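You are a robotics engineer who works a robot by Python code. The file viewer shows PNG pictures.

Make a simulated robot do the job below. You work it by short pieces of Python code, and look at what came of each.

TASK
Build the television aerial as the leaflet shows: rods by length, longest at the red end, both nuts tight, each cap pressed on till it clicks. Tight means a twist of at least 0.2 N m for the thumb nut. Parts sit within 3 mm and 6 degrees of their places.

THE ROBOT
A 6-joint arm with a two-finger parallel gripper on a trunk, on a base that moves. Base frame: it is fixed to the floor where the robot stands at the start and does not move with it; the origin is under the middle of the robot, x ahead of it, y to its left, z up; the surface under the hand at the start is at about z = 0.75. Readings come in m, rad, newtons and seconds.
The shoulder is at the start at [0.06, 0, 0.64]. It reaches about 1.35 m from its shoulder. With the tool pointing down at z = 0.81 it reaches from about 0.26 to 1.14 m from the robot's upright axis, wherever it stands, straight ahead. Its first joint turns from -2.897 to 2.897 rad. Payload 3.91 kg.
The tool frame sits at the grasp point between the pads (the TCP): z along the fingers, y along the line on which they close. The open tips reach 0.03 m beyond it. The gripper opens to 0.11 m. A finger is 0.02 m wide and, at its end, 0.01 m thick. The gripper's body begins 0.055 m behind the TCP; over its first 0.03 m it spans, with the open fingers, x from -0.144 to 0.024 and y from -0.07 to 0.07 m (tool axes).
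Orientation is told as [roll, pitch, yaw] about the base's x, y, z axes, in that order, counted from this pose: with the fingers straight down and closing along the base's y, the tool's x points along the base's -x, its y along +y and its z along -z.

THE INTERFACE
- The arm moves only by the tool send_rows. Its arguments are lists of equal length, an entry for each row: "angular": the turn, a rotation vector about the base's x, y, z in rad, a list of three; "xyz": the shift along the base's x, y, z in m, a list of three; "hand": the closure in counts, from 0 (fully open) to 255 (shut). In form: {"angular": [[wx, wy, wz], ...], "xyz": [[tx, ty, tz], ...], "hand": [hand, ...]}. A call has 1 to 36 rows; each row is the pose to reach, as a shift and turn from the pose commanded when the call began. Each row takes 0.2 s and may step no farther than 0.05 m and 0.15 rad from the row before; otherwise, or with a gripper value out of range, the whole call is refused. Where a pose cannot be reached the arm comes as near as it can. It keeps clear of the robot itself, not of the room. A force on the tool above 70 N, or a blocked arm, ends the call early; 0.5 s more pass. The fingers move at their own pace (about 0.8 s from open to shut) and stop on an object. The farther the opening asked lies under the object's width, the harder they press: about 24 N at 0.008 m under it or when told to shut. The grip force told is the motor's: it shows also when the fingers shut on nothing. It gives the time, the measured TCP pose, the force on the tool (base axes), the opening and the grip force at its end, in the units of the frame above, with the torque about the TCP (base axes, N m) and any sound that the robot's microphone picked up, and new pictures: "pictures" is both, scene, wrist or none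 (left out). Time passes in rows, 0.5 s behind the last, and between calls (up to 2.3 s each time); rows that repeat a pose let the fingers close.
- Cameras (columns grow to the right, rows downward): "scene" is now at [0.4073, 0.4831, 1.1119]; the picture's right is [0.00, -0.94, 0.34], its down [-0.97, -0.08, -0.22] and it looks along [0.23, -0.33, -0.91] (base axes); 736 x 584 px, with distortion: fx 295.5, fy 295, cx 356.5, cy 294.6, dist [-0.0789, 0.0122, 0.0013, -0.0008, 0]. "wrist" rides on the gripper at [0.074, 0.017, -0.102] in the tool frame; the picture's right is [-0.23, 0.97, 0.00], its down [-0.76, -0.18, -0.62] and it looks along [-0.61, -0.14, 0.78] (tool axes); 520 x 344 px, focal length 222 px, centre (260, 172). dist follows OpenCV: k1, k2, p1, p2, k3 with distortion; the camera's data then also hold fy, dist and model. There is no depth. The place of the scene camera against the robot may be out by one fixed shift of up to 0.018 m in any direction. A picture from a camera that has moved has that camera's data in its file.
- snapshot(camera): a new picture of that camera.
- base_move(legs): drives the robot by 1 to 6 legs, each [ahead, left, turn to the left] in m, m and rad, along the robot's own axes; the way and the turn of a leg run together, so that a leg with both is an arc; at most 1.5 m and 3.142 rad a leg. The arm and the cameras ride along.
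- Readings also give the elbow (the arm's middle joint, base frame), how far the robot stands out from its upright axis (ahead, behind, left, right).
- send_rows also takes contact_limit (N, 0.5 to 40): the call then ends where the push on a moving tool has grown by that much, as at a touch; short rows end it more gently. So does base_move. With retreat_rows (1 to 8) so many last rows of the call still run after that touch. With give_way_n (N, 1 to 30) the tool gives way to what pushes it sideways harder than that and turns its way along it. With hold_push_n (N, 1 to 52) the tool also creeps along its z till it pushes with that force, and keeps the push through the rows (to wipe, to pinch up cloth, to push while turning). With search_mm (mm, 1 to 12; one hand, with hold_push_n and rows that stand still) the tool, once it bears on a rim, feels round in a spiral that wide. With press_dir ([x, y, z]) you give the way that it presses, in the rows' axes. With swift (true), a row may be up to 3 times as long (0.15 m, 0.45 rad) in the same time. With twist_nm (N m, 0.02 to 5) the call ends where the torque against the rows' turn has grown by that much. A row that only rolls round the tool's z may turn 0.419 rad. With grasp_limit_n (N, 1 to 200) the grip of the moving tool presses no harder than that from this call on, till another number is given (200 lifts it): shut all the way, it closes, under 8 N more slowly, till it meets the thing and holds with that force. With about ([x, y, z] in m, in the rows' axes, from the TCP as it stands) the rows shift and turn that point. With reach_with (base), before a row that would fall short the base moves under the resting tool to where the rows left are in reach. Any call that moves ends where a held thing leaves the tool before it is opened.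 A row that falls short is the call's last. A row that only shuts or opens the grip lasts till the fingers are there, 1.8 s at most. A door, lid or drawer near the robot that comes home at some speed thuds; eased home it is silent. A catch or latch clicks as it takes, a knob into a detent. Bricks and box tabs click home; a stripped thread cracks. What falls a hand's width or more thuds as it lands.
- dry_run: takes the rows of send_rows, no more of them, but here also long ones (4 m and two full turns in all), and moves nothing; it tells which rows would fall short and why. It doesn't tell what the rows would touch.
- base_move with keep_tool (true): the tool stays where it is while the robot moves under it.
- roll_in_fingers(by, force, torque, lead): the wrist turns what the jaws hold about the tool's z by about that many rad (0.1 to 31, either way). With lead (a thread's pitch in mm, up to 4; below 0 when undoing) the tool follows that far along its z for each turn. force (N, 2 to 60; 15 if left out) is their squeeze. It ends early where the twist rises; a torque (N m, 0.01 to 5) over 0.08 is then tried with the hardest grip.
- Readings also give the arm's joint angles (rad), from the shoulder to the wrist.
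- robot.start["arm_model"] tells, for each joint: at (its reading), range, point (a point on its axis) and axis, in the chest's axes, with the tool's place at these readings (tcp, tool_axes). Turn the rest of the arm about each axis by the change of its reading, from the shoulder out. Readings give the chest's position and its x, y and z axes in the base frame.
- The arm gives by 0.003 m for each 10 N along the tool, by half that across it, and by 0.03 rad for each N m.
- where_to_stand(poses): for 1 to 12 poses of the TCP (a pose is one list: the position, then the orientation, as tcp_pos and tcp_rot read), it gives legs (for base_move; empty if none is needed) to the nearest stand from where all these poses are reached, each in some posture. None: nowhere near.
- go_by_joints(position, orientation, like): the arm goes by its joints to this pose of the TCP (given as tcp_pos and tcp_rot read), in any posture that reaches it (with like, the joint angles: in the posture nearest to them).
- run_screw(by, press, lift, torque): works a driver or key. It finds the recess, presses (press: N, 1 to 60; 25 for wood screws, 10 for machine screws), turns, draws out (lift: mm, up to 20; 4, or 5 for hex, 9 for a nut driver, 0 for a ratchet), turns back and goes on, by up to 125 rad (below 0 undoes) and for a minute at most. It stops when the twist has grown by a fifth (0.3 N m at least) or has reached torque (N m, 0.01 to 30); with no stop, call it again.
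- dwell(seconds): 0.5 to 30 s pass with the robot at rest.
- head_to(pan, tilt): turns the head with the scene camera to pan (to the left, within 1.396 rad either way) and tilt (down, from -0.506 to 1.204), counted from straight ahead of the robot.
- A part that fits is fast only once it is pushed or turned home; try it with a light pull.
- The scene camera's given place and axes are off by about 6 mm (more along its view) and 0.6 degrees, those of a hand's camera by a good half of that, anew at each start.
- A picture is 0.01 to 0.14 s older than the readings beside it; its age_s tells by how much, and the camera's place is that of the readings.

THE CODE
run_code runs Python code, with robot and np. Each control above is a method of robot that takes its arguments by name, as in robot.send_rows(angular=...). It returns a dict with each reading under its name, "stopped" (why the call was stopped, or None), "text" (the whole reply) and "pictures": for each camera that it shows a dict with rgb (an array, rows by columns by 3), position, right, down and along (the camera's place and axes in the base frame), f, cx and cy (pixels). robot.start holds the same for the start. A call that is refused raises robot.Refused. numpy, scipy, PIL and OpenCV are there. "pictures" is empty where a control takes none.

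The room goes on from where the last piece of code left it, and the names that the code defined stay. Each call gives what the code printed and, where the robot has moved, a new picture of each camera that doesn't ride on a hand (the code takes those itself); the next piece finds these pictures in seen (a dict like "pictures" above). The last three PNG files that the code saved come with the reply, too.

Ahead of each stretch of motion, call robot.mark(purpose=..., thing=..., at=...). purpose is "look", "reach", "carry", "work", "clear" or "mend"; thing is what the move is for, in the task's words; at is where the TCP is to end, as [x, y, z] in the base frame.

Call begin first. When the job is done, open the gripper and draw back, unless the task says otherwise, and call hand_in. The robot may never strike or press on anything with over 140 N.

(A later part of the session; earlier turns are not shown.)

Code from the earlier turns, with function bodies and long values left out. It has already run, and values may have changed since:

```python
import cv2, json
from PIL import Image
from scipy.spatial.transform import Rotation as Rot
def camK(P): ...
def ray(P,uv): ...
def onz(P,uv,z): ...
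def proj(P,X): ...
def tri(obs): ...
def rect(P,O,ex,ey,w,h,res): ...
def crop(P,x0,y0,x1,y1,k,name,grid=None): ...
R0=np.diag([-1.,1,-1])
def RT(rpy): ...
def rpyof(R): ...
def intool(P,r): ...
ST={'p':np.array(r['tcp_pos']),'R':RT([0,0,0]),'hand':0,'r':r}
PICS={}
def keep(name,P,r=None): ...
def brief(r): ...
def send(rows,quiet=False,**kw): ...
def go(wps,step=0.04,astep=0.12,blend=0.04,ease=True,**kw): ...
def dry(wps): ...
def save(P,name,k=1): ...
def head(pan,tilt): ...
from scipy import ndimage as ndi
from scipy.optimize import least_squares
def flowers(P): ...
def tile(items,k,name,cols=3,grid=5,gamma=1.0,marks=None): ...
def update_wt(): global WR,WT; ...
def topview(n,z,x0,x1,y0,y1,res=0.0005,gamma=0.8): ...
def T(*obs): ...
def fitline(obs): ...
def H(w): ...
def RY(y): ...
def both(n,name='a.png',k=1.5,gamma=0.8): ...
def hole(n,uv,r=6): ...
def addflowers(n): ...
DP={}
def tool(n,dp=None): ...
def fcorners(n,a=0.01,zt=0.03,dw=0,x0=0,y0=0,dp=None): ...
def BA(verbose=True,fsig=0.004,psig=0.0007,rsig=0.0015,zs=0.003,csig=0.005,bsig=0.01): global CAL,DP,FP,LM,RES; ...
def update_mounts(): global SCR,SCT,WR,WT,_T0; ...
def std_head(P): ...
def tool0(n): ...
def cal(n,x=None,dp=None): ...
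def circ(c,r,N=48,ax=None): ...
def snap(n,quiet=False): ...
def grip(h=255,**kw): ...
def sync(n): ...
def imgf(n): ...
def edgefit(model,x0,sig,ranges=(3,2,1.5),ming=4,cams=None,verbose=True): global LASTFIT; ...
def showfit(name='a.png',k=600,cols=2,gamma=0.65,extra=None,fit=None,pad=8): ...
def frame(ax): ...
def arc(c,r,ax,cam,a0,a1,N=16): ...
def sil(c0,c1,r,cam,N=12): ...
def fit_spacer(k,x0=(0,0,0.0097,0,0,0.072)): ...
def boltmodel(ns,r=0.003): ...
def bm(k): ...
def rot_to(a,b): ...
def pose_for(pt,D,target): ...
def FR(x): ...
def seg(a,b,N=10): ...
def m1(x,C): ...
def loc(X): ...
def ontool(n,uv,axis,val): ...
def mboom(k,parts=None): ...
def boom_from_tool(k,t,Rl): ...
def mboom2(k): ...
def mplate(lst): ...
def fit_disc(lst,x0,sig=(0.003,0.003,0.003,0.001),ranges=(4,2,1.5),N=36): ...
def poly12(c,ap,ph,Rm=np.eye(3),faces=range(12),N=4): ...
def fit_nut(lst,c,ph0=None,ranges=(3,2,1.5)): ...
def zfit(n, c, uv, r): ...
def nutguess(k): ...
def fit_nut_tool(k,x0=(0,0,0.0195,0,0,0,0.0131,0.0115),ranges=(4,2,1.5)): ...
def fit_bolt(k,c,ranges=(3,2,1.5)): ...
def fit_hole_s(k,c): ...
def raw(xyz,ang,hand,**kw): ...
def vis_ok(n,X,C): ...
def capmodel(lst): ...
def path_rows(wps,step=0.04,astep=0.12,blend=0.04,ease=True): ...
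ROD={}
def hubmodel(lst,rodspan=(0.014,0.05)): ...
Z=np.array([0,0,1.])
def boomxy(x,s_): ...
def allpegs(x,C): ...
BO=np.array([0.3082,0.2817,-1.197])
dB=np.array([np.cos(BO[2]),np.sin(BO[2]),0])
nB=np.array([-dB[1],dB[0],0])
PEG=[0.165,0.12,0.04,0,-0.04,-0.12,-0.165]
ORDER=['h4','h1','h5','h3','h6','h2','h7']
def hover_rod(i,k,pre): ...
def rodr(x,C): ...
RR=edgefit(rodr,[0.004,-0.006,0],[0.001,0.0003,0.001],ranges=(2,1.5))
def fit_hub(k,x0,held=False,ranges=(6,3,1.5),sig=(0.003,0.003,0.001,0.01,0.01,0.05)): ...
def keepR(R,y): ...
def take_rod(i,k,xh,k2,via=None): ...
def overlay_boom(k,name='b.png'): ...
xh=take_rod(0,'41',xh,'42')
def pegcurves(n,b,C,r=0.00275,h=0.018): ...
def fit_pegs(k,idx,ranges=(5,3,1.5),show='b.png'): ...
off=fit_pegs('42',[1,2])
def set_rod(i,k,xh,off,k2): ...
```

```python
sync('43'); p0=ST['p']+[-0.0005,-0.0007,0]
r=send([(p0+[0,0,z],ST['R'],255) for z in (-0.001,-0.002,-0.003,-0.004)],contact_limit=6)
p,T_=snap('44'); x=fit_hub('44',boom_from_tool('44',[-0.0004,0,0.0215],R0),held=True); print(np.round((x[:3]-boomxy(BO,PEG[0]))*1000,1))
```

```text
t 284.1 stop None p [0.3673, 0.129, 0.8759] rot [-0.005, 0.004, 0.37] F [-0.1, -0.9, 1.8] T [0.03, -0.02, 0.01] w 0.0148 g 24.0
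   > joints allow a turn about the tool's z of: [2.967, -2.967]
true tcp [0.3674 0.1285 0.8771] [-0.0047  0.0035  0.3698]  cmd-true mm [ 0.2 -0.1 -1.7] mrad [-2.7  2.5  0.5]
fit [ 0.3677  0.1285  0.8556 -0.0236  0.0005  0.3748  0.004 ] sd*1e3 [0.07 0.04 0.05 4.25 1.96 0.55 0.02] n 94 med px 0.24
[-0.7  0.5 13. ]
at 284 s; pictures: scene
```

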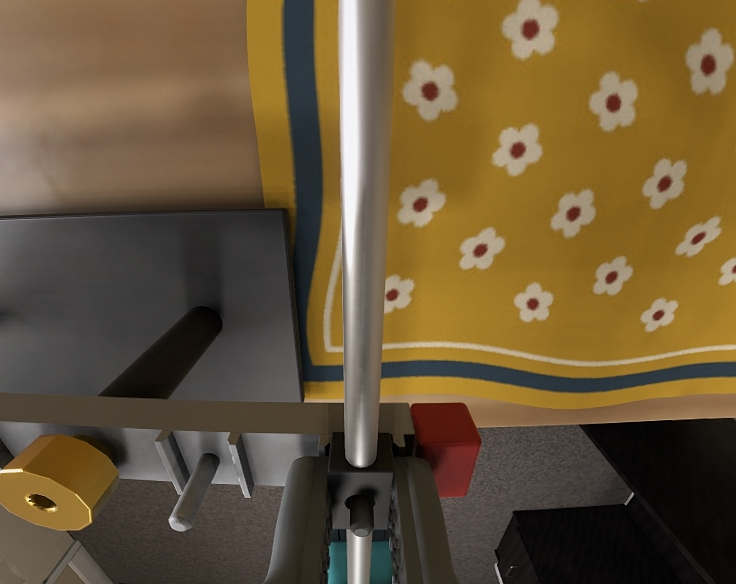

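```python
BO[:2]+=[-0.0005,0.0003]; ZB=0.843
def hover_rod(i,k,pre):
    h=ORDER[i]; c=ROD[h]['c']; y=ROD[h]['yaw']
    robot.mark(purpose='reach',thing='rod %d of 7 (by length)'%(i+1),at=[c[0],c[1],0.7925])
    d=c[:2]-ST['p'][:2]; d/=np.linalg.norm(d)
    r=go(pre+[([c[0]-0.04*d[0],c[1]-0.04*d[1],0.86],RY(y)),([c[0],c[1],0.8135],RY(y))],step=0.045,astep=0.135,blend=0.025)
    p,T_=snap(k); x=fit_hub(k,[c[0],c[1],0.7708,0,0,y]); print('hub in tool',np.round(T_.T@(x[:3]-p)*1000,1),'moved',np.round((x[:2]-c[:2])*1000,1))
    showfit('a.png',k=500,gamma=0.7); return x
def release(thing,w=0.0255):
    g=ST['p'].copy(); robot.mark(purpose='clear',thing=thing,at=[g[0],g[1],0.915])
    send([(g,ST['R'],H(w)),(g+[0,0,0.002],ST['R'],H(w))],quiet=True)
    return g
def next_rod(i,k,kprev):
    sync(kprev); g=release('rod %d of 7 (by length)'%i)
    c=ROD[ORDER[i]]['c']; u=c-g; u[2]=0; u/=np.linalg.norm(u); w=g+u*0.08; w[2]=0.92; y0=rpyof(ST['R'])[2]; y=ROD[ORDER[i]]['yaw']
    return hover_rod(i,k,[([g[0],g[1],0.915],),(w,RY(y0+(y-y0)*0.15))])
xh=next_rod(1,'45','44')
```

```text
t 288.9 stop None p [0.8025, 0.5138, 0.8112] rot [0.003, -0.001, -1.063] F [-0.1, 0.1, -0.7] T [0.01, 0.01, -0.01] w 0.0249 g 0.1
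   > joints allow a turn about the tool's z of: [1.222, -4.538]
true tcp [0.8033 0.5139 0.8113] [ 0.0015 -0.0001 -1.0636]  cmd-true mm [-0.7 -2.3  2.2] mrad [-0.6  1.4 -1.4]
fit [ 0.8032  0.5122  0.7703 -0.0051 -0.0202 -1.0618  0.004 ] sd*1e3 [0.04 0.05 0.06 4.88 2.98 0.61 0.02] n 135 med px 0.2
hub in tool [-1.5 -1.  41. ] moved [0.6 0.6]
at 289 s; pictures: scene, a.png
```

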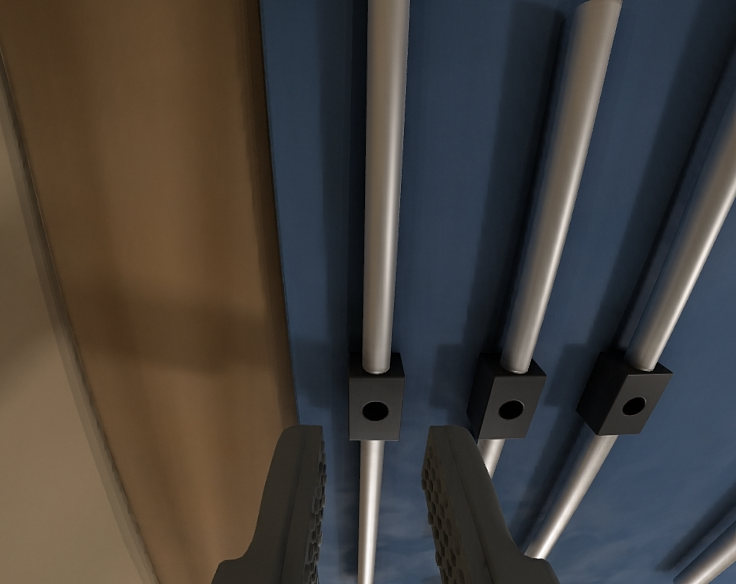

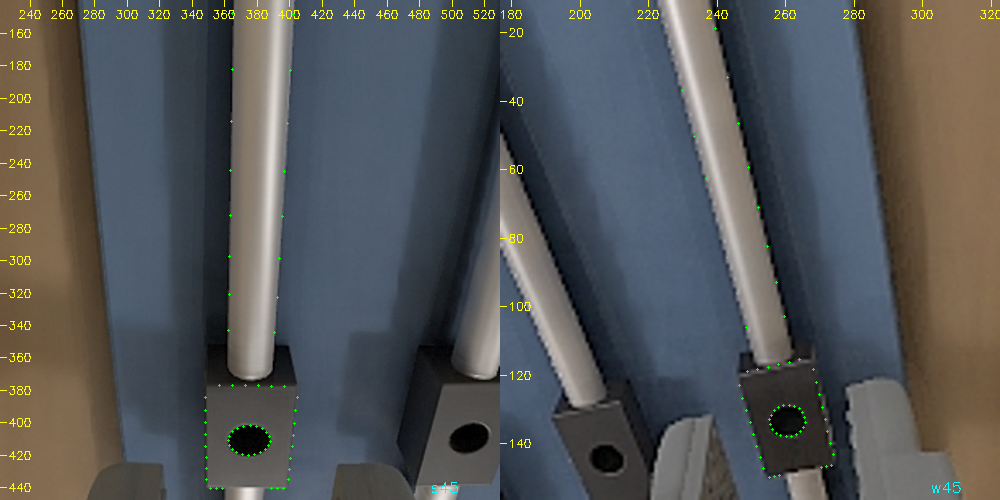

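```python
xh=take_rod(1,'45',xh,'46'); off=fit_pegs('46',[2,3]); print(np.round([off@dB*1000,off@nB*1000,off[2]*1000],1))
```

```text
t 291.2 stop None p [0.8036, 0.5122, 0.7915] rot [0.001, -0.001, -1.063] F [0.5, 0.1, 1.6] T [0.01, 0.0, -0.01] w 0.0151 g 24.2
   > mean force: [0.1, -0.26, 1.41]
   > joints allow a turn about the tool's z of: [1.222, -4.538]
t 295.7 stop None p [0.3516, 0.1669, 0.9033] rot [0.005, 0.005, 0.376] F [0.5, 0.2, 0.2] T [0.01, -0.02, 0.01] w 0.0151 g 23.8
   > joints allow a turn about the tool's z of: [2.793, -3.142]
true tcp [0.3515 0.1665 0.9029] [0.0048 0.0063 0.3768]  cmd-true mm [-0.   3.8 -1.4] mrad [-2.1 -7.6 -3. ]
fit [ 0.351   0.1664  0.8815 -0.0025 -0.0002  0.3782  0.0041] sd*1e3 [0.07 0.04 0.05 5.99 2.91 0.63 0.02] n 96 med px 0.3
hub in tool [ 0.4 -0.  21.4] hub-peg [-0.5 -3.9 38.5] dyaw 0.004402107989491089
fit [0.0017 0.0007 0.0001 0.0029] sd*1e3 [0.05 0.04 0.06 0.03] n 99 med px 0.32
[-0.   1.8  0.1]
at 296 s; pictures: scene, a.png, b.png
```

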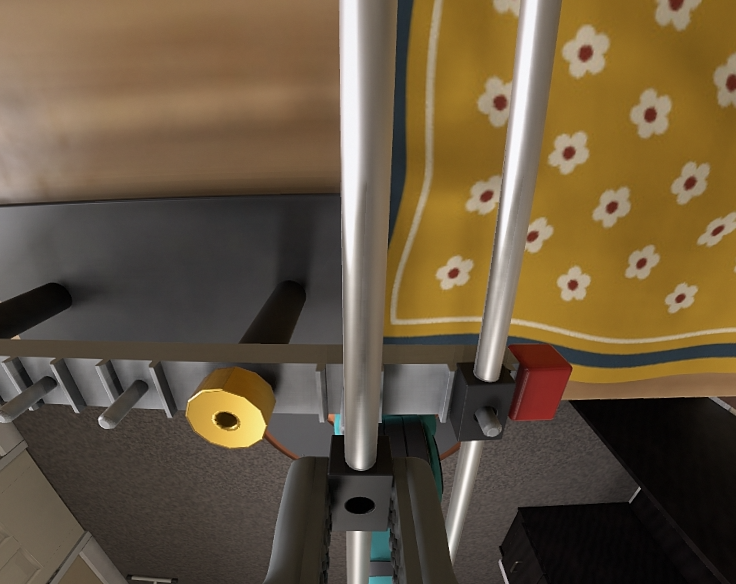

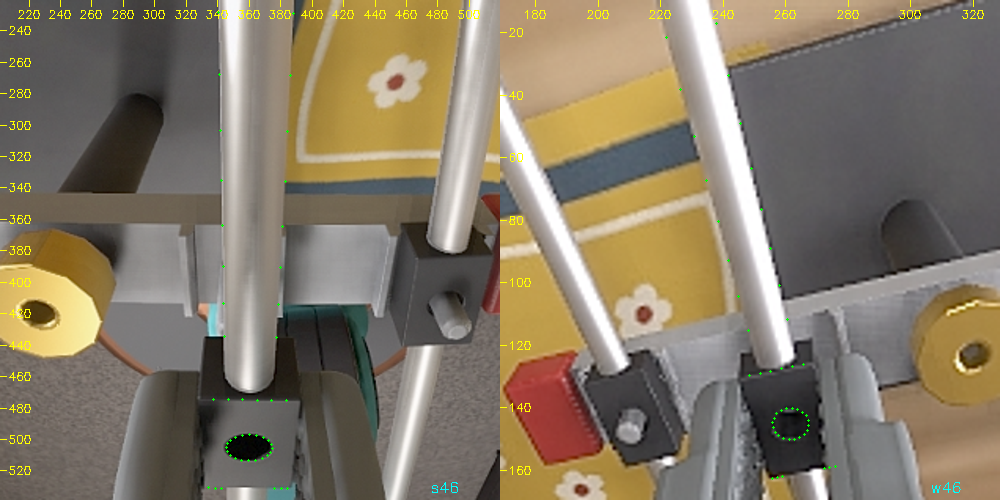

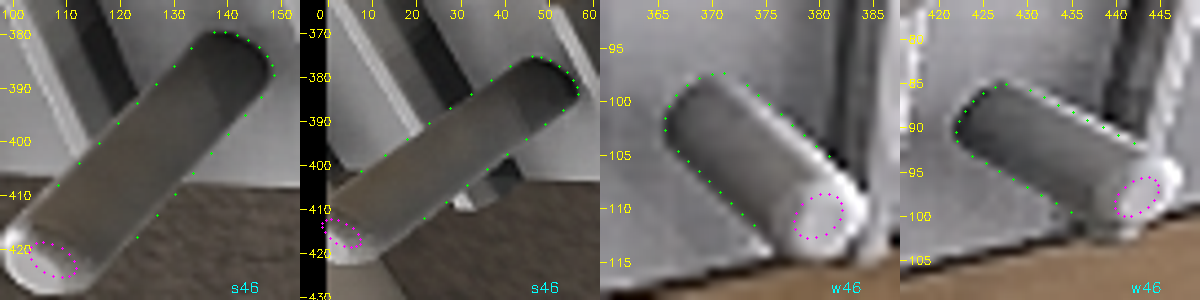

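```python
def flowers_big(P):
    im=P['rgb'].astype(float); R_,G,B=im[...,0],im[...,1],im[...,2]
    m=(R_>1.7*G)&(R_>55)&(G<1.75*B+8); lab,n=ndi.label(m); out=[]
    for i,sl in enumerate(ndi.find_objects(lab)):
        mm=lab==i+1; a=mm.sum()
        if a<6 or a>900: continue
        if sl[0].start<3 or sl[1].start<3 or sl[0].stop>G.shape[0]-3 or sl[1].stop>G.shape[1]-3: continue
        ring=ndi.binary_dilation(mm,iterations=4)&~ndi.binary_dilation(mm,iterations=2)
        hi=np.median(G[ring]); lo=np.median(G[mm])
        if hi-lo<50 or np.percentile(B[ring],15)<70: continue
        w_=np.clip((hi-G)/(hi-lo)*1.25-0.15,0,1)*ndi.binary_dilation(mm,iterations=2); cy,cx=ndi.center_of_mass(w_); out.append((cx,cy))
    return np.array(out).reshape(-1,2)
def refine(k,verbose=True):
    ks=[q for q in LM if q[0]=='f']; X=np.array([LM[q] for q in ks]); M=[]
    DP.pop(k,None)
    for n in ('s'+k,'w'+k):
        Q=cal(n); Zc=(X-Q['position'])@np.array(Q['along']); U=proj(Q,X); U[Zc<0.5*np.linalg.norm(X-Q['position'],axis=1)]=1e5
        f=flowers_big(PICS[n]); pr=[(np.linalg.norm(U-uv,axis=1).argmin(),uv) for uv in f]; pr=[(i,uv) for i,uv in pr if np.linalg.norm(U[i]-uv)<7]
        if pr: M.append((n,X[[i for i,_ in pr]],np.array([u for _,u in pr])))
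    if not M: print('no flowers'); return
    def res(d): return np.concatenate([d/np.r_[[0.001]*3,[0.003]*3]]+[((proj(cal(n,dp=d),X_)-U_)/0.2).ravel() for n,X_,U_ in M])
    so=least_squares(res,np.zeros(6),loss='soft_l1',x_scale=0.001); DP[k]=so.x
    if verbose: print('refine',k,[len(u) for _,_,u in M],np.round(so.x*1000,2),'px',round(float(np.median(np.abs(so.fun[6:])))*0.2,2))
for k,idx in (('42',[1,2]),('44',[1,2]),('46',[2,3])):
    refine(k); o=fit_pegs(k,idx); print(np.round([o@dB*1000,o@nB*1000,o[2]*1000],1))
x=fit_hub('46',xh,held=True); print((x[:3]-boomxy(BO,PEG[1])-o)*1000)
```

```text
refine 42 [16, 12] [ 0.22  0.01 -0.04  1.3   1.3   0.45] px 0.06
fit [0.     0.0001 0.0005 0.0029] sd*1e3 [0.04 0.03 0.06 0.02] n 92 med px 0.17
[-0.1  0.   0.5]
refine 44 [14, 14] [ 0.41  0.42 -0.21  0.21  1.57  0.06] px 0.07
fit [0.0002 0.0002 0.0003 0.0029] sd*1e3 [0.04 0.03 0.05 0.03] n 71 med px 0.23
[-0.1  0.3  0.3]
refine 46 [13, 11] [-1.2  -1.18  1.25  4.99  0.89  3.86] px 0.17
fit [ 0.     -0.0004  0.0017  0.0029] sd*1e3 [0.05 0.04 0.07 0.03] n 99 med px 0.46
[ 0.4 -0.1  1.7]
fit [ 0.3497  0.1654  0.8827 -0.0173 -0.0062  0.3824  0.0041] sd*1e3 [0.06 0.04 0.04 4.66 2.23 0.54 0.02] n 91 med px 0.26
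[-1.7913 -4.5123 37.9545]
at 296 s; pictures: b.png
```

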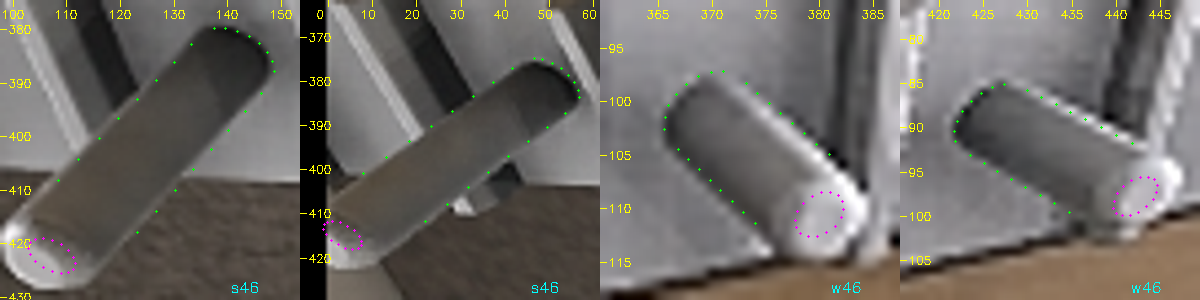

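```python
def measure_rod(i,k):
    refine(k); p,T_=tool('w'+k)
    x=fit_hub(k,boom_from_tool(k,[0,0,0.0215],R0),held=True); showfit('a.png',k=400,gamma=0.7)
    free=[j for j in range(i+1,7) if abs(PEG[j]-PEG[i])<0.13]
    o=fit_pegs(k,free) if free else np.zeros(3)
    print('hub in tool',np.round(T_.T@(x[:3]-p)*1000,1),'pegs along/across/z',np.round([o@dB*1000,o@nB*1000,o[2]*1000],1),'hub-peg',np.round((x[:3]-boomxy(BO,PEG[i])-o)*1000,1),'dyaw',round(x[5]-BO[2]-np.pi/2,4))
    return x,o
r=robot.dwell(seconds=0.5); ST['r']=r; brief(r)
snap('47'); xh,off=measure_rod(1,'47')
```

```text
t 296.2 stop None p [0.3523, 0.1674, 0.9033] rot [0.005, 0.005, 0.376] F [0.1, -0.1, -0.2] T [0.03, -0.01, -0.01] w 0.0151 g 24.0
   > mean force: [-0.17, -0.14, -0.18]
true tcp [0.3515 0.1675 0.9034] [0.0052 0.0062 0.3763]  cmd-true mm [-0.   2.7 -1.9] mrad [-2.6 -7.7 -2.5]
refine 47 [13, 14] [-1.32 -0.97  0.66  3.94 -0.11  4.32] px 0.16
fit [ 0.3497  0.1665  0.8827  0.0034 -0.0014  0.3819  0.0041] sd*1e3 [0.07 0.04 0.05 5.76 2.9  0.6  0.02] n 98 med px 0.31
fit [-0.0001 -0.0003  0.0014  0.0029] sd*1e3 [0.05 0.04 0.08 0.03] n 95 med px 0.41
hub in tool [ 0.4 -0.  21.4] pegs along/across/z [ 0.2 -0.2  1.4] hub-peg [-1.7 -3.5 38.3] dyaw 0.0081
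at 296 s; pictures: scene, a.png, b.png
```

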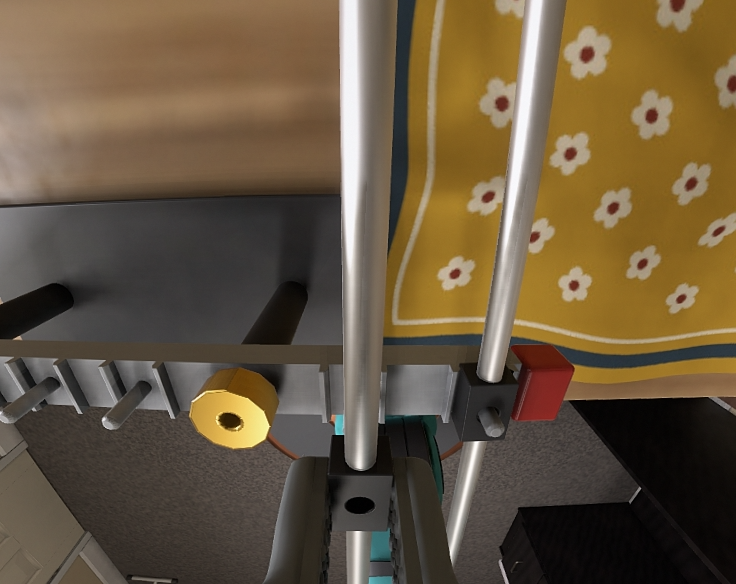

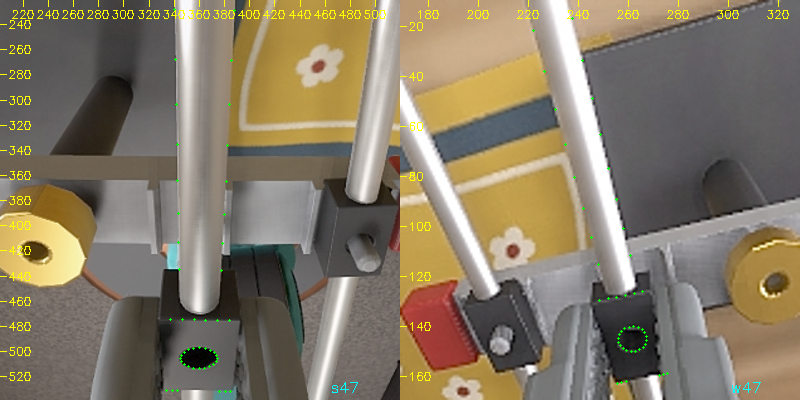

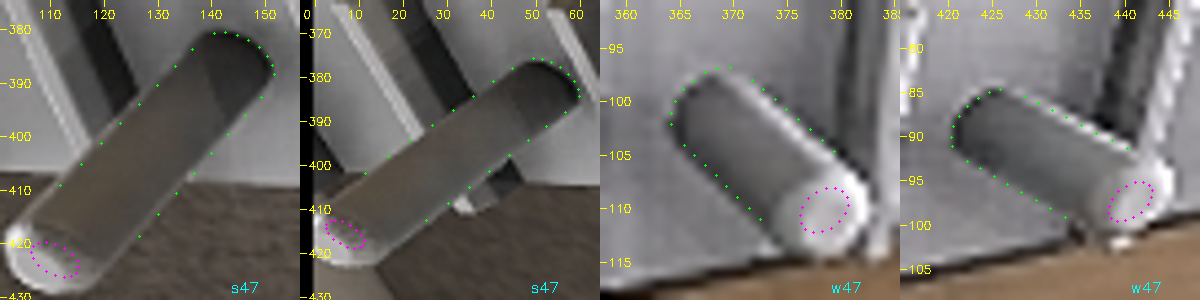

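```python
for k in ['33','40','41','42','44','45','46','47']:
    a=PICS['s'+k]; p,T_=tool0('w'+k); K,d,R,c=camK(a); K,d,Rw,cw=camK(PICS['w'+k])
    print(k,a['head'],np.round((T_.T@(c-p)-SCT)*1000,1),np.round(Rot.from_matrix(R@T_@SCR.T).as_rotvec()*1000,1),np.round((T_.T@(cw-p)-WT)*1000,1),np.round(Rot.from_matrix(Rw@T_@WR.T).as_rotvec()*1000,1),np.round((a['tcp']-p)*1000,1))
tile([(n,x,462,16,[proj(cal(n),fcorners(n,*FP))]) for n in('s42','s47') for x in(325,396)],400,'a.png',4,gamma=0.6)
ks=[q for q in LM if q[0]=='f']; X=np.array([LM[q] for q in ks])
for n in('s47','w47'):
    U=proj(cal(n),X); print(n,[(np.round(uv).astype(int).tolist(),np.round(U[np.linalg.norm(U-uv,axis=1).argmin()]-uv,1).tolist()) for uv in flowers_big(PICS[n])])
```

```text
33 [-0.002, 0.419] [0.1 0.4 0. ] [ 0.1 -0.1  0.4] [-0.1 -0.2  0.1] [ 0.   0.9 -0.5] [0.  0.1 0.6]
40 [-0.002, 0.419] [ 0.   0.2 -0.3] [-1.2  0.5 -0.6] [-0.1 -0.1  0.4] [-1.4  0.5  0.8] [-0.1 -0.4  0.9]
41 [-0.002, 0.419] [ 0.1 -0.4 -0.4] [-0.   0.3  0. ] [-0.1  0.4  0.5] [-0.2  0.5 -0.2] [0.  0.1 0.3]
42 [-0.002, 0.419] [-0.6  0.   0.3] [-0.1  0.2  0.4] [ 0.7  0.5 -0.4] [-0.1  0.9 -0.2] [ 0.8 -1.1 -0.3]
44 [-0.002, 0.419] [-0.7  0.   0.7] [ 0.1 -0.3  0.4] [ 0.7 -0.1 -1.1] [ 0.2  0.1 -0.5] [-0.1  0.5 -1.2]
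45 [-0.002, 0.419] [-0.1 -0.7 -0. ] [-0.2 -0.3  0.3] [-0.  1. -0.] [-0.4  0.7 -0.2] [-0.8 -0.1 -0.1]
46 [-0.002, 0.419] [-0.4 -0.4 -0.1] [-0.2  0.6 -0.3] [0.4 0.2 0.2] [-0.5  0.1  1. ] [0.1 0.4 0.4]
47 [-0.002, 0.419] [-0.1 -0.2  0.3] [-0.3 -0.1  0.1] [ 0.3  0.3 -0.4] [-0.7  0.1 -0. ] [ 0.8 -0.1 -0.1]
s47 [([587, 54], [0.2, -1.1]), ([501, 103], [0.6, -1.7]), ([651, 116], [-0.0, -0.8]), ([570, 153], [-0.1, -1.0]), ([691, 184], [-0.1, -0.4]), ([488, 196], [-1.7, 0.2]), ([613, 208], [-0.2, -0.3]), ([718, 231], [-0.2, -0.2]), ([534, 237], [-1.0, 0.8]), ([642, 264], [-0.2, 0.1]), ([455, 273], [0.1, 1.7]), ([574, 285], [0.1, 0.7]), ([681, 298], [0.2, -0.0])]
w47 [([214, 110], [-0.7, -1.4]), ([148, 119], [-0.6, -0.7]), ([83, 128], [-0.1, 0.0]), ([124, 138], [-0.2, -0.3]), ([32, 148], [-0.1, 0.1]), ([73, 154], [-0.2, -0.0]), ([161, 155], [-0.0, -0.2]), ([105, 160], [-0.1, -0.1]), ([194, 166], [0.1, -0.1]), ([137, 170], [-0.1, -0.1]), ([91, 182], [0.0, -0.0]), ([119, 186], [-0.1, 0.1]), ([208, 190], [-0.1, -0.1]), ([107, 204], [-0.2, 0.1])]
at 296 s; pictures: a.png
```

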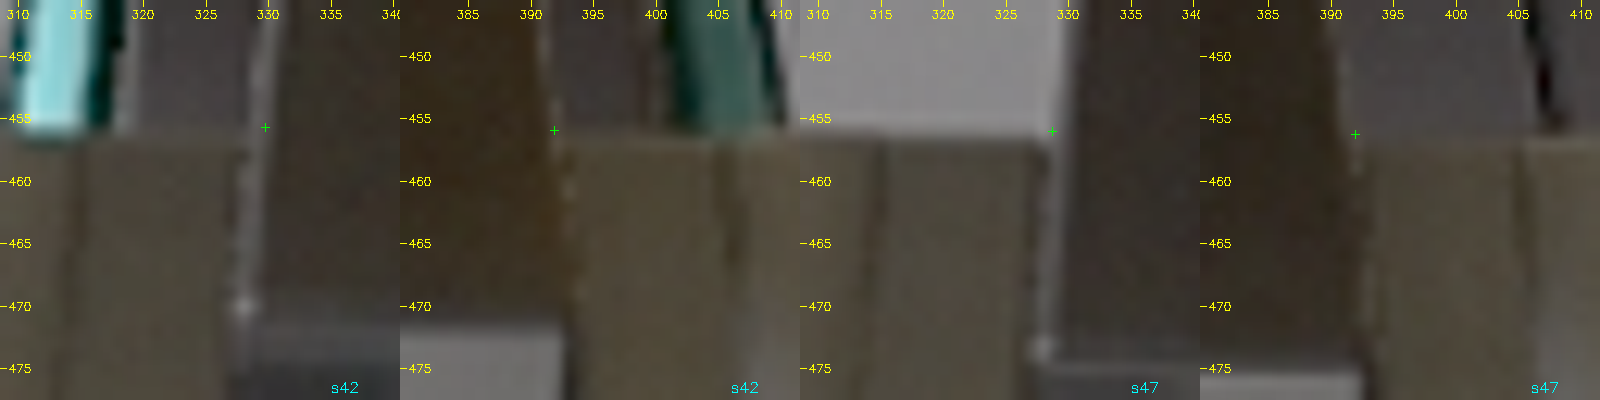

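```python
DP.pop('46',None);DP.pop('47',None)
for k in ('42','44'):
    xp=edgefit(mplate([('s'+k,1,0.03,0.125),('s'+k,2,-0.0,0.055),('w'+k,-1,0.0,0.125),('w'+k,2,-0.055,-0.0)]),[0.3088,0.2815,-1.2,0.1293,0.0598],[0.003,0.003,0.03,0.0001,0.0001],ranges=(5,3,1.5))
xp=edgefit(mplate([('s47',1,-0.05,0.11),('w47',-1,-0.04,0.125),('w47',2,-0.055,-0.0)]),[0.3088,0.2815,-1.2,0.1293,0.0598],[0.003,0.003,0.03,0.0001,0.0001],ranges=(6,3,1.5))
AM=robot.start['arm_model']; CH=np.array([0.0608,0.0008,0.639])
def fk(q):
    pts=np.array(AM['point']+[AM['tcp']],float); ax=np.array(AM['axis'],float); Rs=np.eye(3); out=[]
    for j in range(7):
        if np.linalg.norm(ax[j])>0:
            Rj=Rot.from_rotvec(ax[j]*(q[j]-AM['at'][j])).as_matrix(); pts[j+1:]=pts[j]+(pts[j+1:]-pts[j])@Rj.T; ax[j+1:]=ax[j+1:]@Rj.T
    return pts+CH,ax
def segdist(P_,a,b):
    t=np.clip((P_-a)@(b-a)/((b-a)@(b-a)),0,1); return np.linalg.norm(P_-a-t*(b-a))
e1=boomxy(BO,PEG[0])-nB*0.1625+[0,0,0.006]; print('rod end',e1)
for k in ('45','41','34','47'):
    q=PICS['w'+k]['joints']; P_,ax=fk(q); print(k,q[:2],'elbow',P_[3],'tcp',P_[-1],'dist',segdist(e1,P_[1],P_[3]))
its=[]
for n in ('w13','s26','w19','w40'):
    P_,ax=fk(PICS[n]['joints']); Q=cal(n); a_,b_=P_[1],P_[1]+(P_[3]-P_[1])*0.6
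    I=np.array(Image.fromarray(Q['rgb']).resize((Q['rgb'].shape[1]*2,Q['rgb'].shape[0]*2),Image.LANCZOS))
    for rr,col in ((1e-4,(255,0,0)),(0.06,(0,255,0))):
        X=np.vstack(sil(a_,b_,rr,Q['position'],19)); X=X[(X-Q['position'])@Q['along']>0.45*np.linalg.norm(X-Q['position'],axis=1)]
        for u in proj(Q,X)*2: cv2.circle(I,(int(u[0]),int(u[1])),3,col,-1)
    its.append(I[:688,:1040])
save(np.vstack([np.hstack(its[:2]),np.hstack(its[2:])]),'a.png',0.8)
```

```text
fit [ 0.3071  0.2823 -1.1916  0.1293  0.0597] sd*1e3 [0.13 0.13 1.44 0.1  0.07] n 50 med px 0.21
fit [ 0.307   0.2823 -1.188   0.1293  0.0597] sd*1e3 [0.13 0.12 1.36 0.1  0.06] n 47 med px 0.19
fit [ 0.3085  0.2838 -1.1758  0.1293  0.06  ] sd*1e3 [0.12 0.15 1.24 0.1  0.09] n 41 med px 0.38
rod end [0.2167 0.0691 0.849 ]
45 [-0.606, 0.564] elbow [0.3516 0.2017 1.1167] tcp [0.798  0.5108 0.8185] dist 0.03383865732221217
41 [-0.623, 0.354] elbow [0.261  0.144  1.1802] tcp [0.6913 0.4513 0.8184] dist 0.07426747530741296
34 [-0.276, 0.475] elbow [0.3593 0.084  1.1462] tcp [0.876  0.2313 0.8221] dist 0.042697847306775304
47 [-0.518, -0.431] elbow [-0.1198 -0.1031  1.197 ] tcp [0.3505 0.1663 0.9048] dist 0.23351554307576708
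at 296 s; pictures: a.png
```

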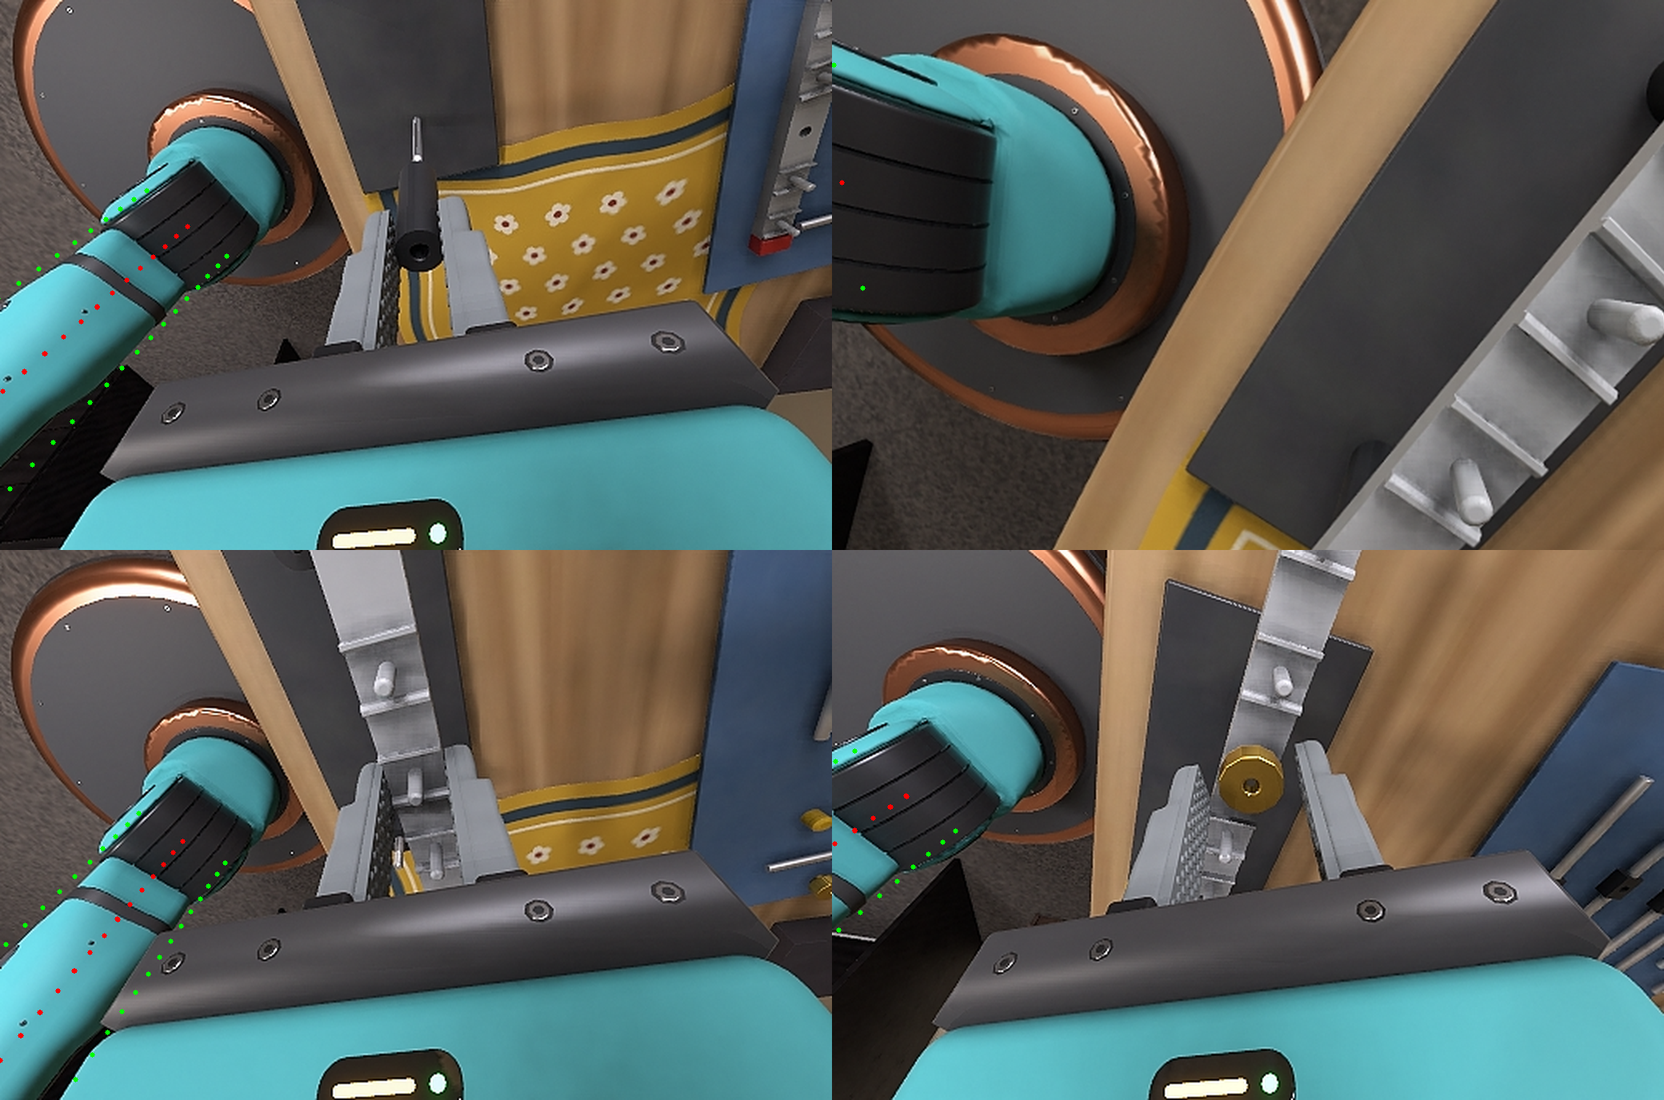

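```python
print('black corner',T(('s0',(555,464)),('s4',(687.5,378)),('s5',(722.5,435.5)),('s26',(24,275))))
print('cab',T(('s42',(511,505)),('s47',(520,508))))
print('floor pts',onz(cal('s42'),[(560,398),(625,490),(511,505),(620,500)],0.0))
print('drawers',onz(cal('s0'),[(613,400),(736,407)],0.0), 'table corner',onz(cal('s0'),[(632,360)],0.75))
def fit_boom(k,idx,tips=(),edges=(),B=None,ranges=(5,3,1.5),show='b.png',sig=(0.003,0.003,0.03,0.001)):
    B=BO if B is None else B
    def model(x,C):
        o=[]; d=np.array([np.cos(x[2]),np.sin(x[2]),0]); n_=np.array([-d[1],d[0],0]); O=np.array([x[0],x[1],x[3]])
        for n in ('s'+k,'w'+k):
            for j in idx:
                b0=boomxy(B,PEG[j])
                if vis_ok(n,np.array([b0,b0+[0,0,0.012]]),C): o+=pegcurves(n,O+d*PEG[j],C,r=0.0029)
            for j in tips:
                b0=boomxy(B,PEG[j]); b=O+d*PEG[j]; cp=C(n)['position']
                if vis_ok(n,np.array([b0+[0,0,0.012],b0+[0,0,0.02]]),C): o+=[(n,l) for l in sil(b+[0,0,0.013],b+[0,0,0.016],0.0029,cp,4)]+[(n,circ(b+[0,0,0.0183],0.0015,12))]
            sg=np.sign((C(n)['position']-O)@n_)
            for a_,b_ in edges:
                if vis_ok(n,np.array([boomxy(B,a_),boomxy(B,b_)]),C):
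                    o+=[(n,seg(O+d*a_+n_*sg*0.012,O+d*b_+n_*sg*0.012,6)),(n,seg(O+d*a_+n_*sg*0.012-[0,0,0.012],O+d*b_+n_*sg*0.012-[0,0,0.012],6))]
        return o
    x=edgefit(model,[*B,ZB],sig,ranges=ranges)
    if show: showfit(show,k=800,cols=2,gamma=0.8)
    return x
xb=fit_boom('47',[2,3],tips=[0],edges=[(0.014,0.026),(0.053,0.062),(0.135,0.15)],B=np.array([0.3085,0.2826,-1.18]))
```

```text
[ 0.2138 -0.0241  0.7422] [array([ 8. , 20.3]), array([47.8, -8.6]), array([-79.7, -22.4]), array([-14.1,  21.6])]
black corner [ 0.2138 -0.0241  0.7422]
[-0.6227 -1.04    0.1496] [array([0. , 0.9]), array([-0. , -0.9])]
cab [-0.6227 -1.04    0.1496]
floor pts [[-0.0793 -0.9972  0.    ]
 [-0.5119 -1.8489  0.    ]
 [-0.8204 -1.265   0.    ]
 [-0.5965 -1.8949  0.    ]]
drawers [[ 0.2057 -1.5553  0.    ]
 [ 0.0465 -3.3247  0.    ]] table corner [[ 0.4232 -0.2838  0.75  ]]
fit [ 0.3093  0.2825 -1.1879  0.8436] sd*1e3 [0.03 0.03 0.38 0.03] n 196 med px 0.21
at 296 s; pictures: b.png
```

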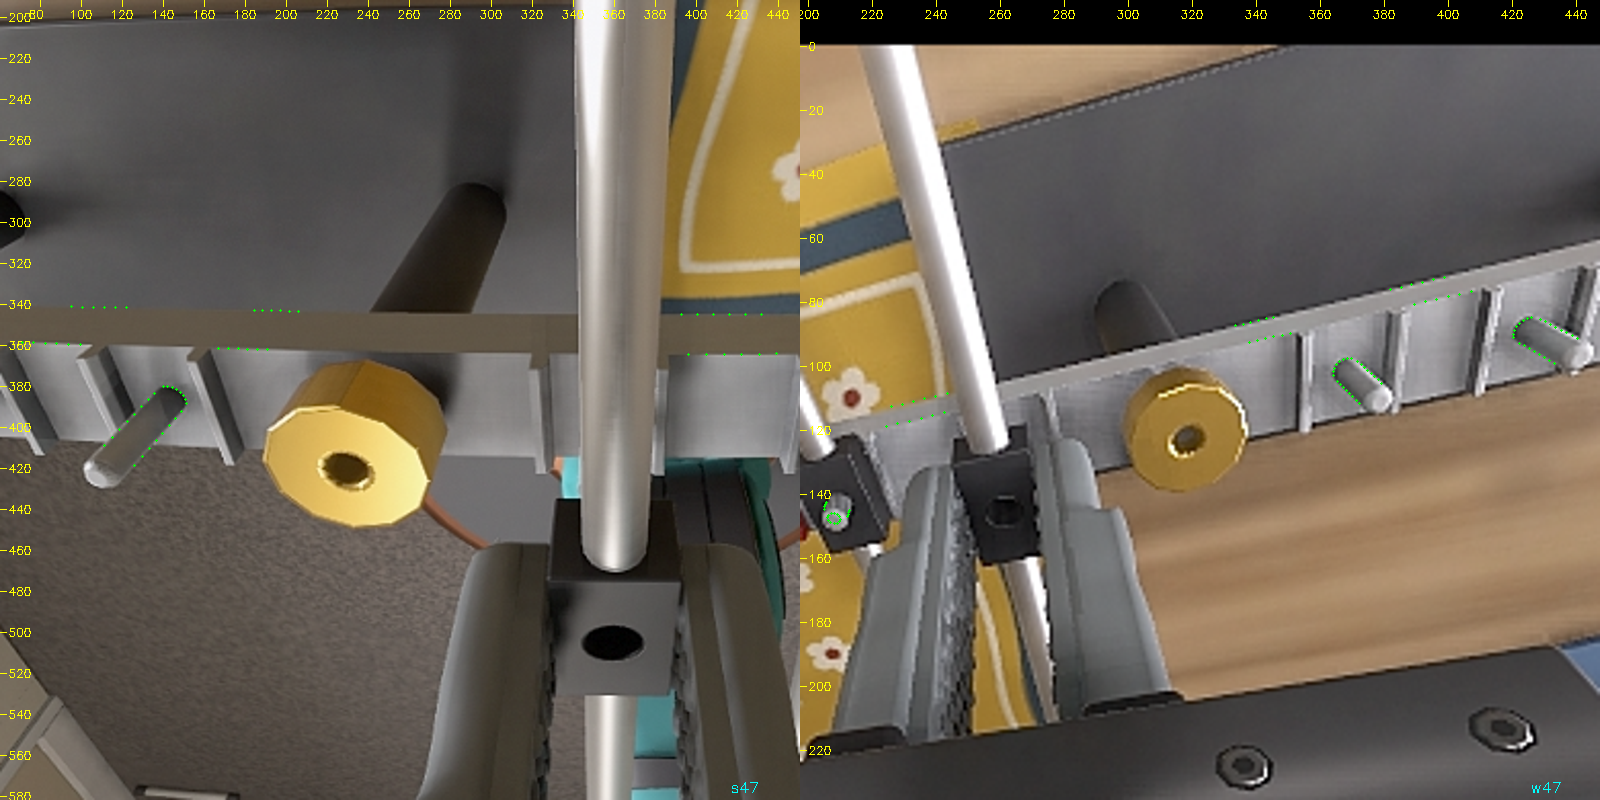

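```python
def setBO(x):
    global BO,ZB,dB,nB
    BO=np.array(x[:3]); ZB=x[3]; dB=np.array([np.cos(BO[2]),np.sin(BO[2]),0]); nB=np.array([-dB[1],dB[0],0])
setBO(xb)
def edges_for(i):
    s0=PEG[i]; E=[]
    for a_ in np.arange(-0.172,0.165,0.012):
        c=a_+0.005
        if 0.016<abs(c-s0)<0.075 and all(abs(c-PEG[j])>0.018 for j in range(i)) and all(abs(abs(c-PEG[j])-0.01)>0.005 for j in range(7)) and abs(abs(c)-0.08)>0.022: E.append((a_+0.002,a_+0.008))
    return E
def measure_rod(i,k):
    p,T_=tool('w'+k)
    x=fit_hub(k,boom_from_tool(k,[0,0,0.0215],R0),held=True)
    near=lambda j:abs(PEG[j]-PEG[i])<0.13
    xb=fit_boom(k,[j for j in range(i+1,7) if near(j)],tips=[j for j in range(i) if near(j)],edges=edges_for(i),ranges=(4,2.5,1.5),sig=(0.0015,0.0015,0.004,0.001))
    tg=boomxy(xb,PEG[i]); tg[2]=xb[3]; o=tg-boomxy(BO,PEG[i])
    print('hub in tool',np.round(T_.T@(x[:3]-p)*1000,1),'peg shift along/across/z',np.round([o@dB*1000,o@nB*1000,o[2]*1000],1),'hub-peg',np.round((x[:3]-tg)*1000,1),'dyaw',round(x[5]-BO[2]-np.pi/2,4))
    return x,o
xh,off=measure_rod(1,'47')
sync('47'); d=boomxy(BO,PEG[1])+off-xh[:3]; d[2]=-0.004
r=go([(ST['p']+d*[0.85,0.85,1],)],step=0.005)
snap('48'); xh,off=measure_rod(1,'48')
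```

```text
fit [ 0.351   0.1674  0.882  -0.001   0.0003  0.3779  0.0041] sd*1e3 [0.07 0.04 0.05 5.86 2.93 0.62 0.02] n 98 med px 0.32
fit [ 0.3093  0.2825 -1.1879  0.8437] sd*1e3 [0.03 0.03 0.4  0.04] n 152 med px 0.27
hub in tool [ 0.4  0.  21.4] peg shift along/across/z [ 0. -0.  0.] hub-peg [-3.1 -3.7 38.4] dyaw -0.005
t 297.2 stop None p [0.353, 0.1705, 0.8987] rot [0.005, 0.005, 0.376] F [0.5, 0.3, -0.5] T [-0.01, 0.0, 0.02] w 0.0151 g 23.6
   > joints allow a turn about the tool's z of: [2.793, -3.142]
true tcp [0.3525 0.1706 0.8986] [0.0043 0.0059 0.3763]  cmd-true mm [1.6 0.2 0.8] mrad [0.8 0.6 0. ]
fit [ 0.352   0.1705  0.8772 -0.01   -0.0032  0.3784  0.0041] sd*1e3 [0.07 0.04 0.04 4.75 2.15 0.6  0.02] n 99 med px 0.3
fit [ 0.3083  0.2821 -1.1867  0.8433] sd*1e3 [0.04 0.03 0.53 0.04] n 147 med px 0.29
hub in tool [ 0.4  0.  21.4] peg shift along/across/z [ 0.1 -0.9 -0.4] hub-peg [-1.3 -0.4 33.9] dyaw -0.0046
at 297 s; pictures: scene, b.png
```

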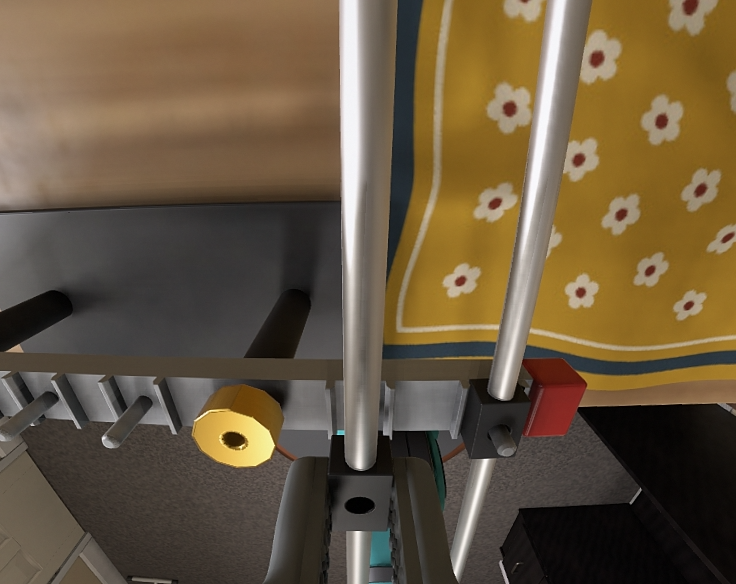

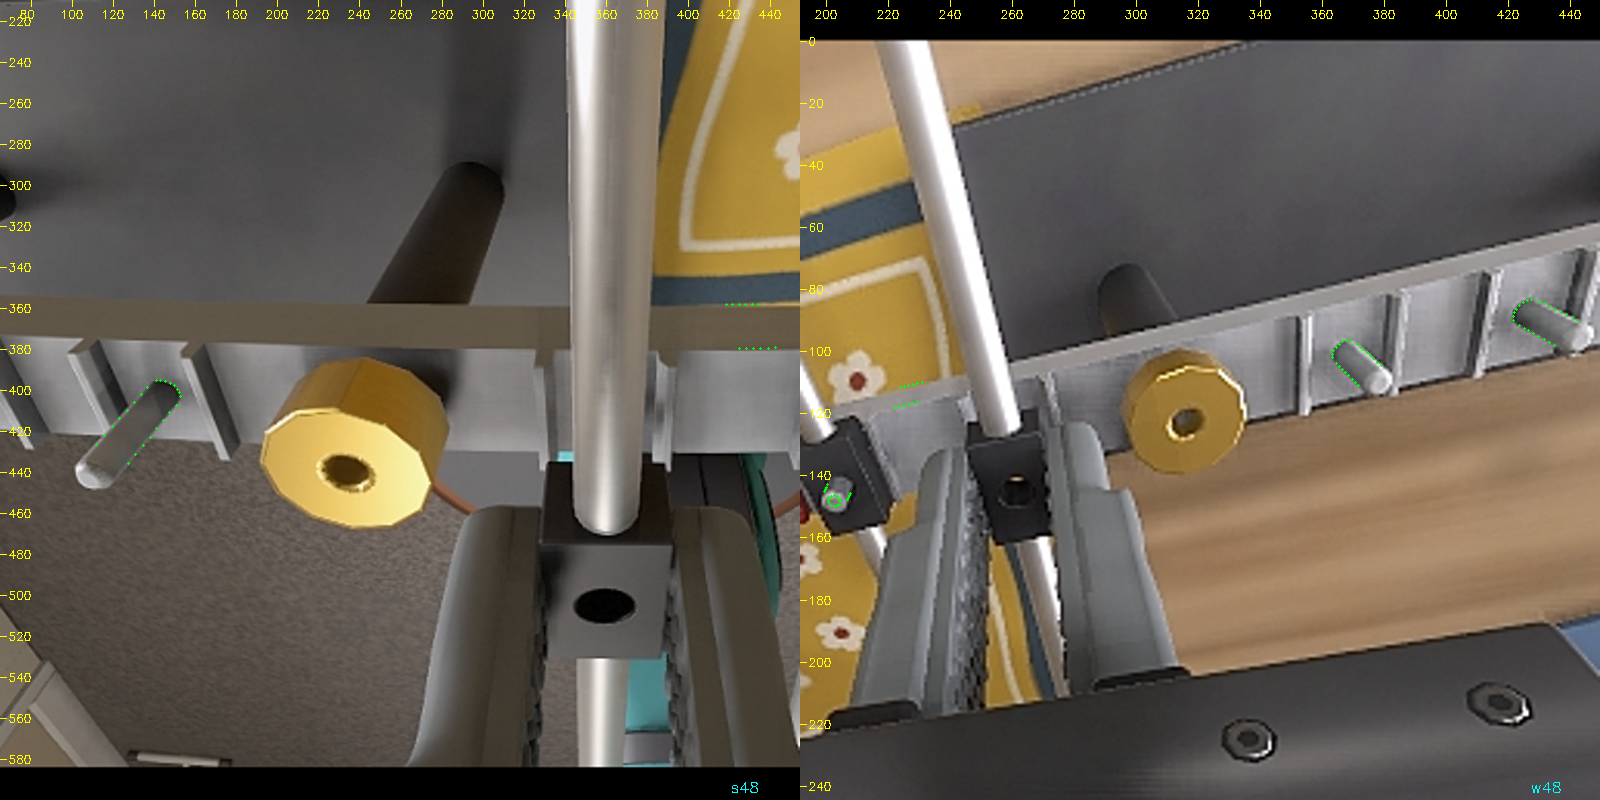

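```python
def set_rod(i,k,xh,off,k2,gain=0.8):
    sync(k); tg=boomxy(BO,PEG[i])+off; d=np.r_[tg[:2]-xh[:2],0]; print('corr',np.round(d*1000,1)); assert np.linalg.norm(d)<0.0035
    dz=tg[2]+0.012-xh[2]; p0=ST['p']+d*gain; R_=ST['R']; tl=tool('w'+k)[1].T@(xh[:3]-tool('w'+k)[0])
    zs=np.r_[-0.001,-0.003,np.arange(-0.007,dz+0.003,-0.004),dz+0.001,dz-0.0003,dz-0.0012,dz-0.002]
    r=send([(p0+[0,0,z],R_,255) for z in zs],contact_limit=6)
    p,T_=snap(k2)
    x=fit_hub(k2,boom_from_tool(k2,tl,R0),held=True); print('hub-peg',np.round((x[:3]-tg)*1000,1)); return x
xh2=set_rod(1,'48',xh,off,'49')
BO[:2]=[0.3088,0.2823]; ZB=0.8433
# clearance of the upper arm from the rod ends, for other stands
def arm_clear(base,tcp,nrods=7,zt=0.79):
    sh=np.array([base[0]+0.06,base[1],0.639]); d=np.array(tcp[:2])-sh[:2]; rad=np.linalg.norm(d); u=np.r_[d/rad,0]
    h=zt+0.205-0.639; L1=0.595; L2=np.hypot(0.545,0.054); D_=np.hypot(rad,h)
    el=np.arctan2(h,rad)+np.arccos(np.clip((L1*L1+D_*D_-L2*L2)/(2*L1*D_),-1,1)); E=sh+L1*(u*np.cos(el)+Z*np.sin(el))
    m=1
    for j in range(nrods):
        hl=(0.325-0.025*j)/2
        for t in np.linspace(-hl,hl,30): m=min(m,segdist(boomxy(BO,PEG[j])+nB*t+[0,0,0.006],sh,E))
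    return m,rad
print('check h1',arm_clear([0,0],[0.803,0.514],1,0.811))
TG={'h5':(0.633,0.431,2),'h3':(0.731,0.472,3),'h6':(0.583,0.391,4),'h2':(0.767,0.492,5),'h7':(0.776,0.207,6),'c1':(0.835,0.193,7),'c2':(0.868,0.31,7),'c3':(0.80,0.34,7),'c4':(0.775,0.277,7),'c7':(0.685,0.615,7)}
for s_,n_ in ((0,0),(0.1,0),(0.15,0),(0.2,0),(0.15,-0.03),(-0.3,0)):
    b=(dB*s_+nB*n_)[:2]; print(s_,n_,np.round(b,3),{k:round(arm_clear(b,v[:2],v[2])[0],3) for k,v in TG.items()},round(max(np.hypot(v[0]-b[0],v[1]-b[1]) for v in TG.values()),2))
```

```text
corr [1.3 0.4 0. ]
t 299.1 stop None p [0.3555, 0.1708, 0.8766] rot [0.003, 0.005, 0.375] F [0.6, -0.2, 4.0] T [-0.04, -0.08, -0.04] w 0.0151 g 23.9
   > joints allow a turn about the tool's z of: [2.793, -3.142]
true tcp [0.3556 0.1721 0.8764] [0.0038 0.005  0.3757]  cmd-true mm [-2.  -1.2 -1.7] mrad [0.1 1.  0.5]
fit [ 0.355   0.172   0.8549 -0.0158 -0.0062  0.3784  0.0041] sd*1e3 [0.07 0.04 0.05 5.88 2.48 0.63 0.02] n 93 med px 0.31
hub-peg [ 1.7  1.1 11.6]
check h1 (np.float64(0.03505582301061014), np.float64(0.9034627828527305))
0 0 [0. 0.] {'h5': np.float64(0.094), 'h3': np.float64(0.056), 'h6': np.float64(0.117), 'h2': np.float64(0.043), 'h7': np.float64(0.08), 'c1': np.float64(0.06), 'c2': np.float64(0.026), 'c3': np.float64(0.049), 'c4': np.float64(0.069), 'c7': np.float64(0.043)} 0.92
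0.1 0 [ 0.037 -0.093] {'h5': np.float64(0.105), 'h3': np.float64(0.067), 'h6': np.float64(0.13), 'h2': np.float64(0.053), 'h7': np.float64(0.128), 'c1': np.float64(0.121), 'c2': np.float64(0.092), 'c3': np.float64(0.093), 'c4': np.float64(0.113), 'c7': np.float64(0.022)} 0.96
0.15 0 [ 0.056 -0.139] {'h5': np.float64(0.129), 'h3': np.float64(0.097), 'h6': np.float64(0.153), 'h2': np.float64(0.087), 'h7': np.float64(0.164), 'c1': np.float64(0.159), 'c2': np.float64(0.131), 'c3': np.float64(0.128), 'c4': np.float64(0.148), 'c7': np.float64(0.049)} 0.98
0.2 0 [ 0.075 -0.186] {'h5': np.float64(0.157), 'h3': np.float64(0.13), 'h6': np.float64(0.181), 'h2': np.float64(0.12), 'h7': np.float64(0.201), 'c1': np.float64(0.198), 'c2': np.float64(0.17), 'c3': np.float64(0.165), 'c4': np.float64(0.184), 'c7': np.float64(0.073)} 1.01
0.15 -0.03 [ 0.028 -0.15 ] {'h5': np.float64(0.135), 'h3': np.float64(0.096), 'h6': np.float64(0.162), 'h2': np.float64(0.082), 'h7': np.float64(0.17), 'c1': np.float64(0.163), 'c2': np.float64(0.13), 'c3': np.float64(0.129), 'c4': np.float64(0.152), 'c7': np.float64(0.041)} 1.01
-0.3 0 [-0.112  0.278] {'h5': np.float64(0.261), 'h3': np.float64(0.169), 'h6': np.float64(0.195), 'h2': np.float64(0.105), 'h7': np.float64(0.1), 'c1': np.float64(0.07), 'c2': np.float64(0.051), 'c3': np.float64(0.089), 'c4': np.float64(0.101), 'c7': np.float64(0.107)} 0.98
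at 299 s; pictures: scene
```

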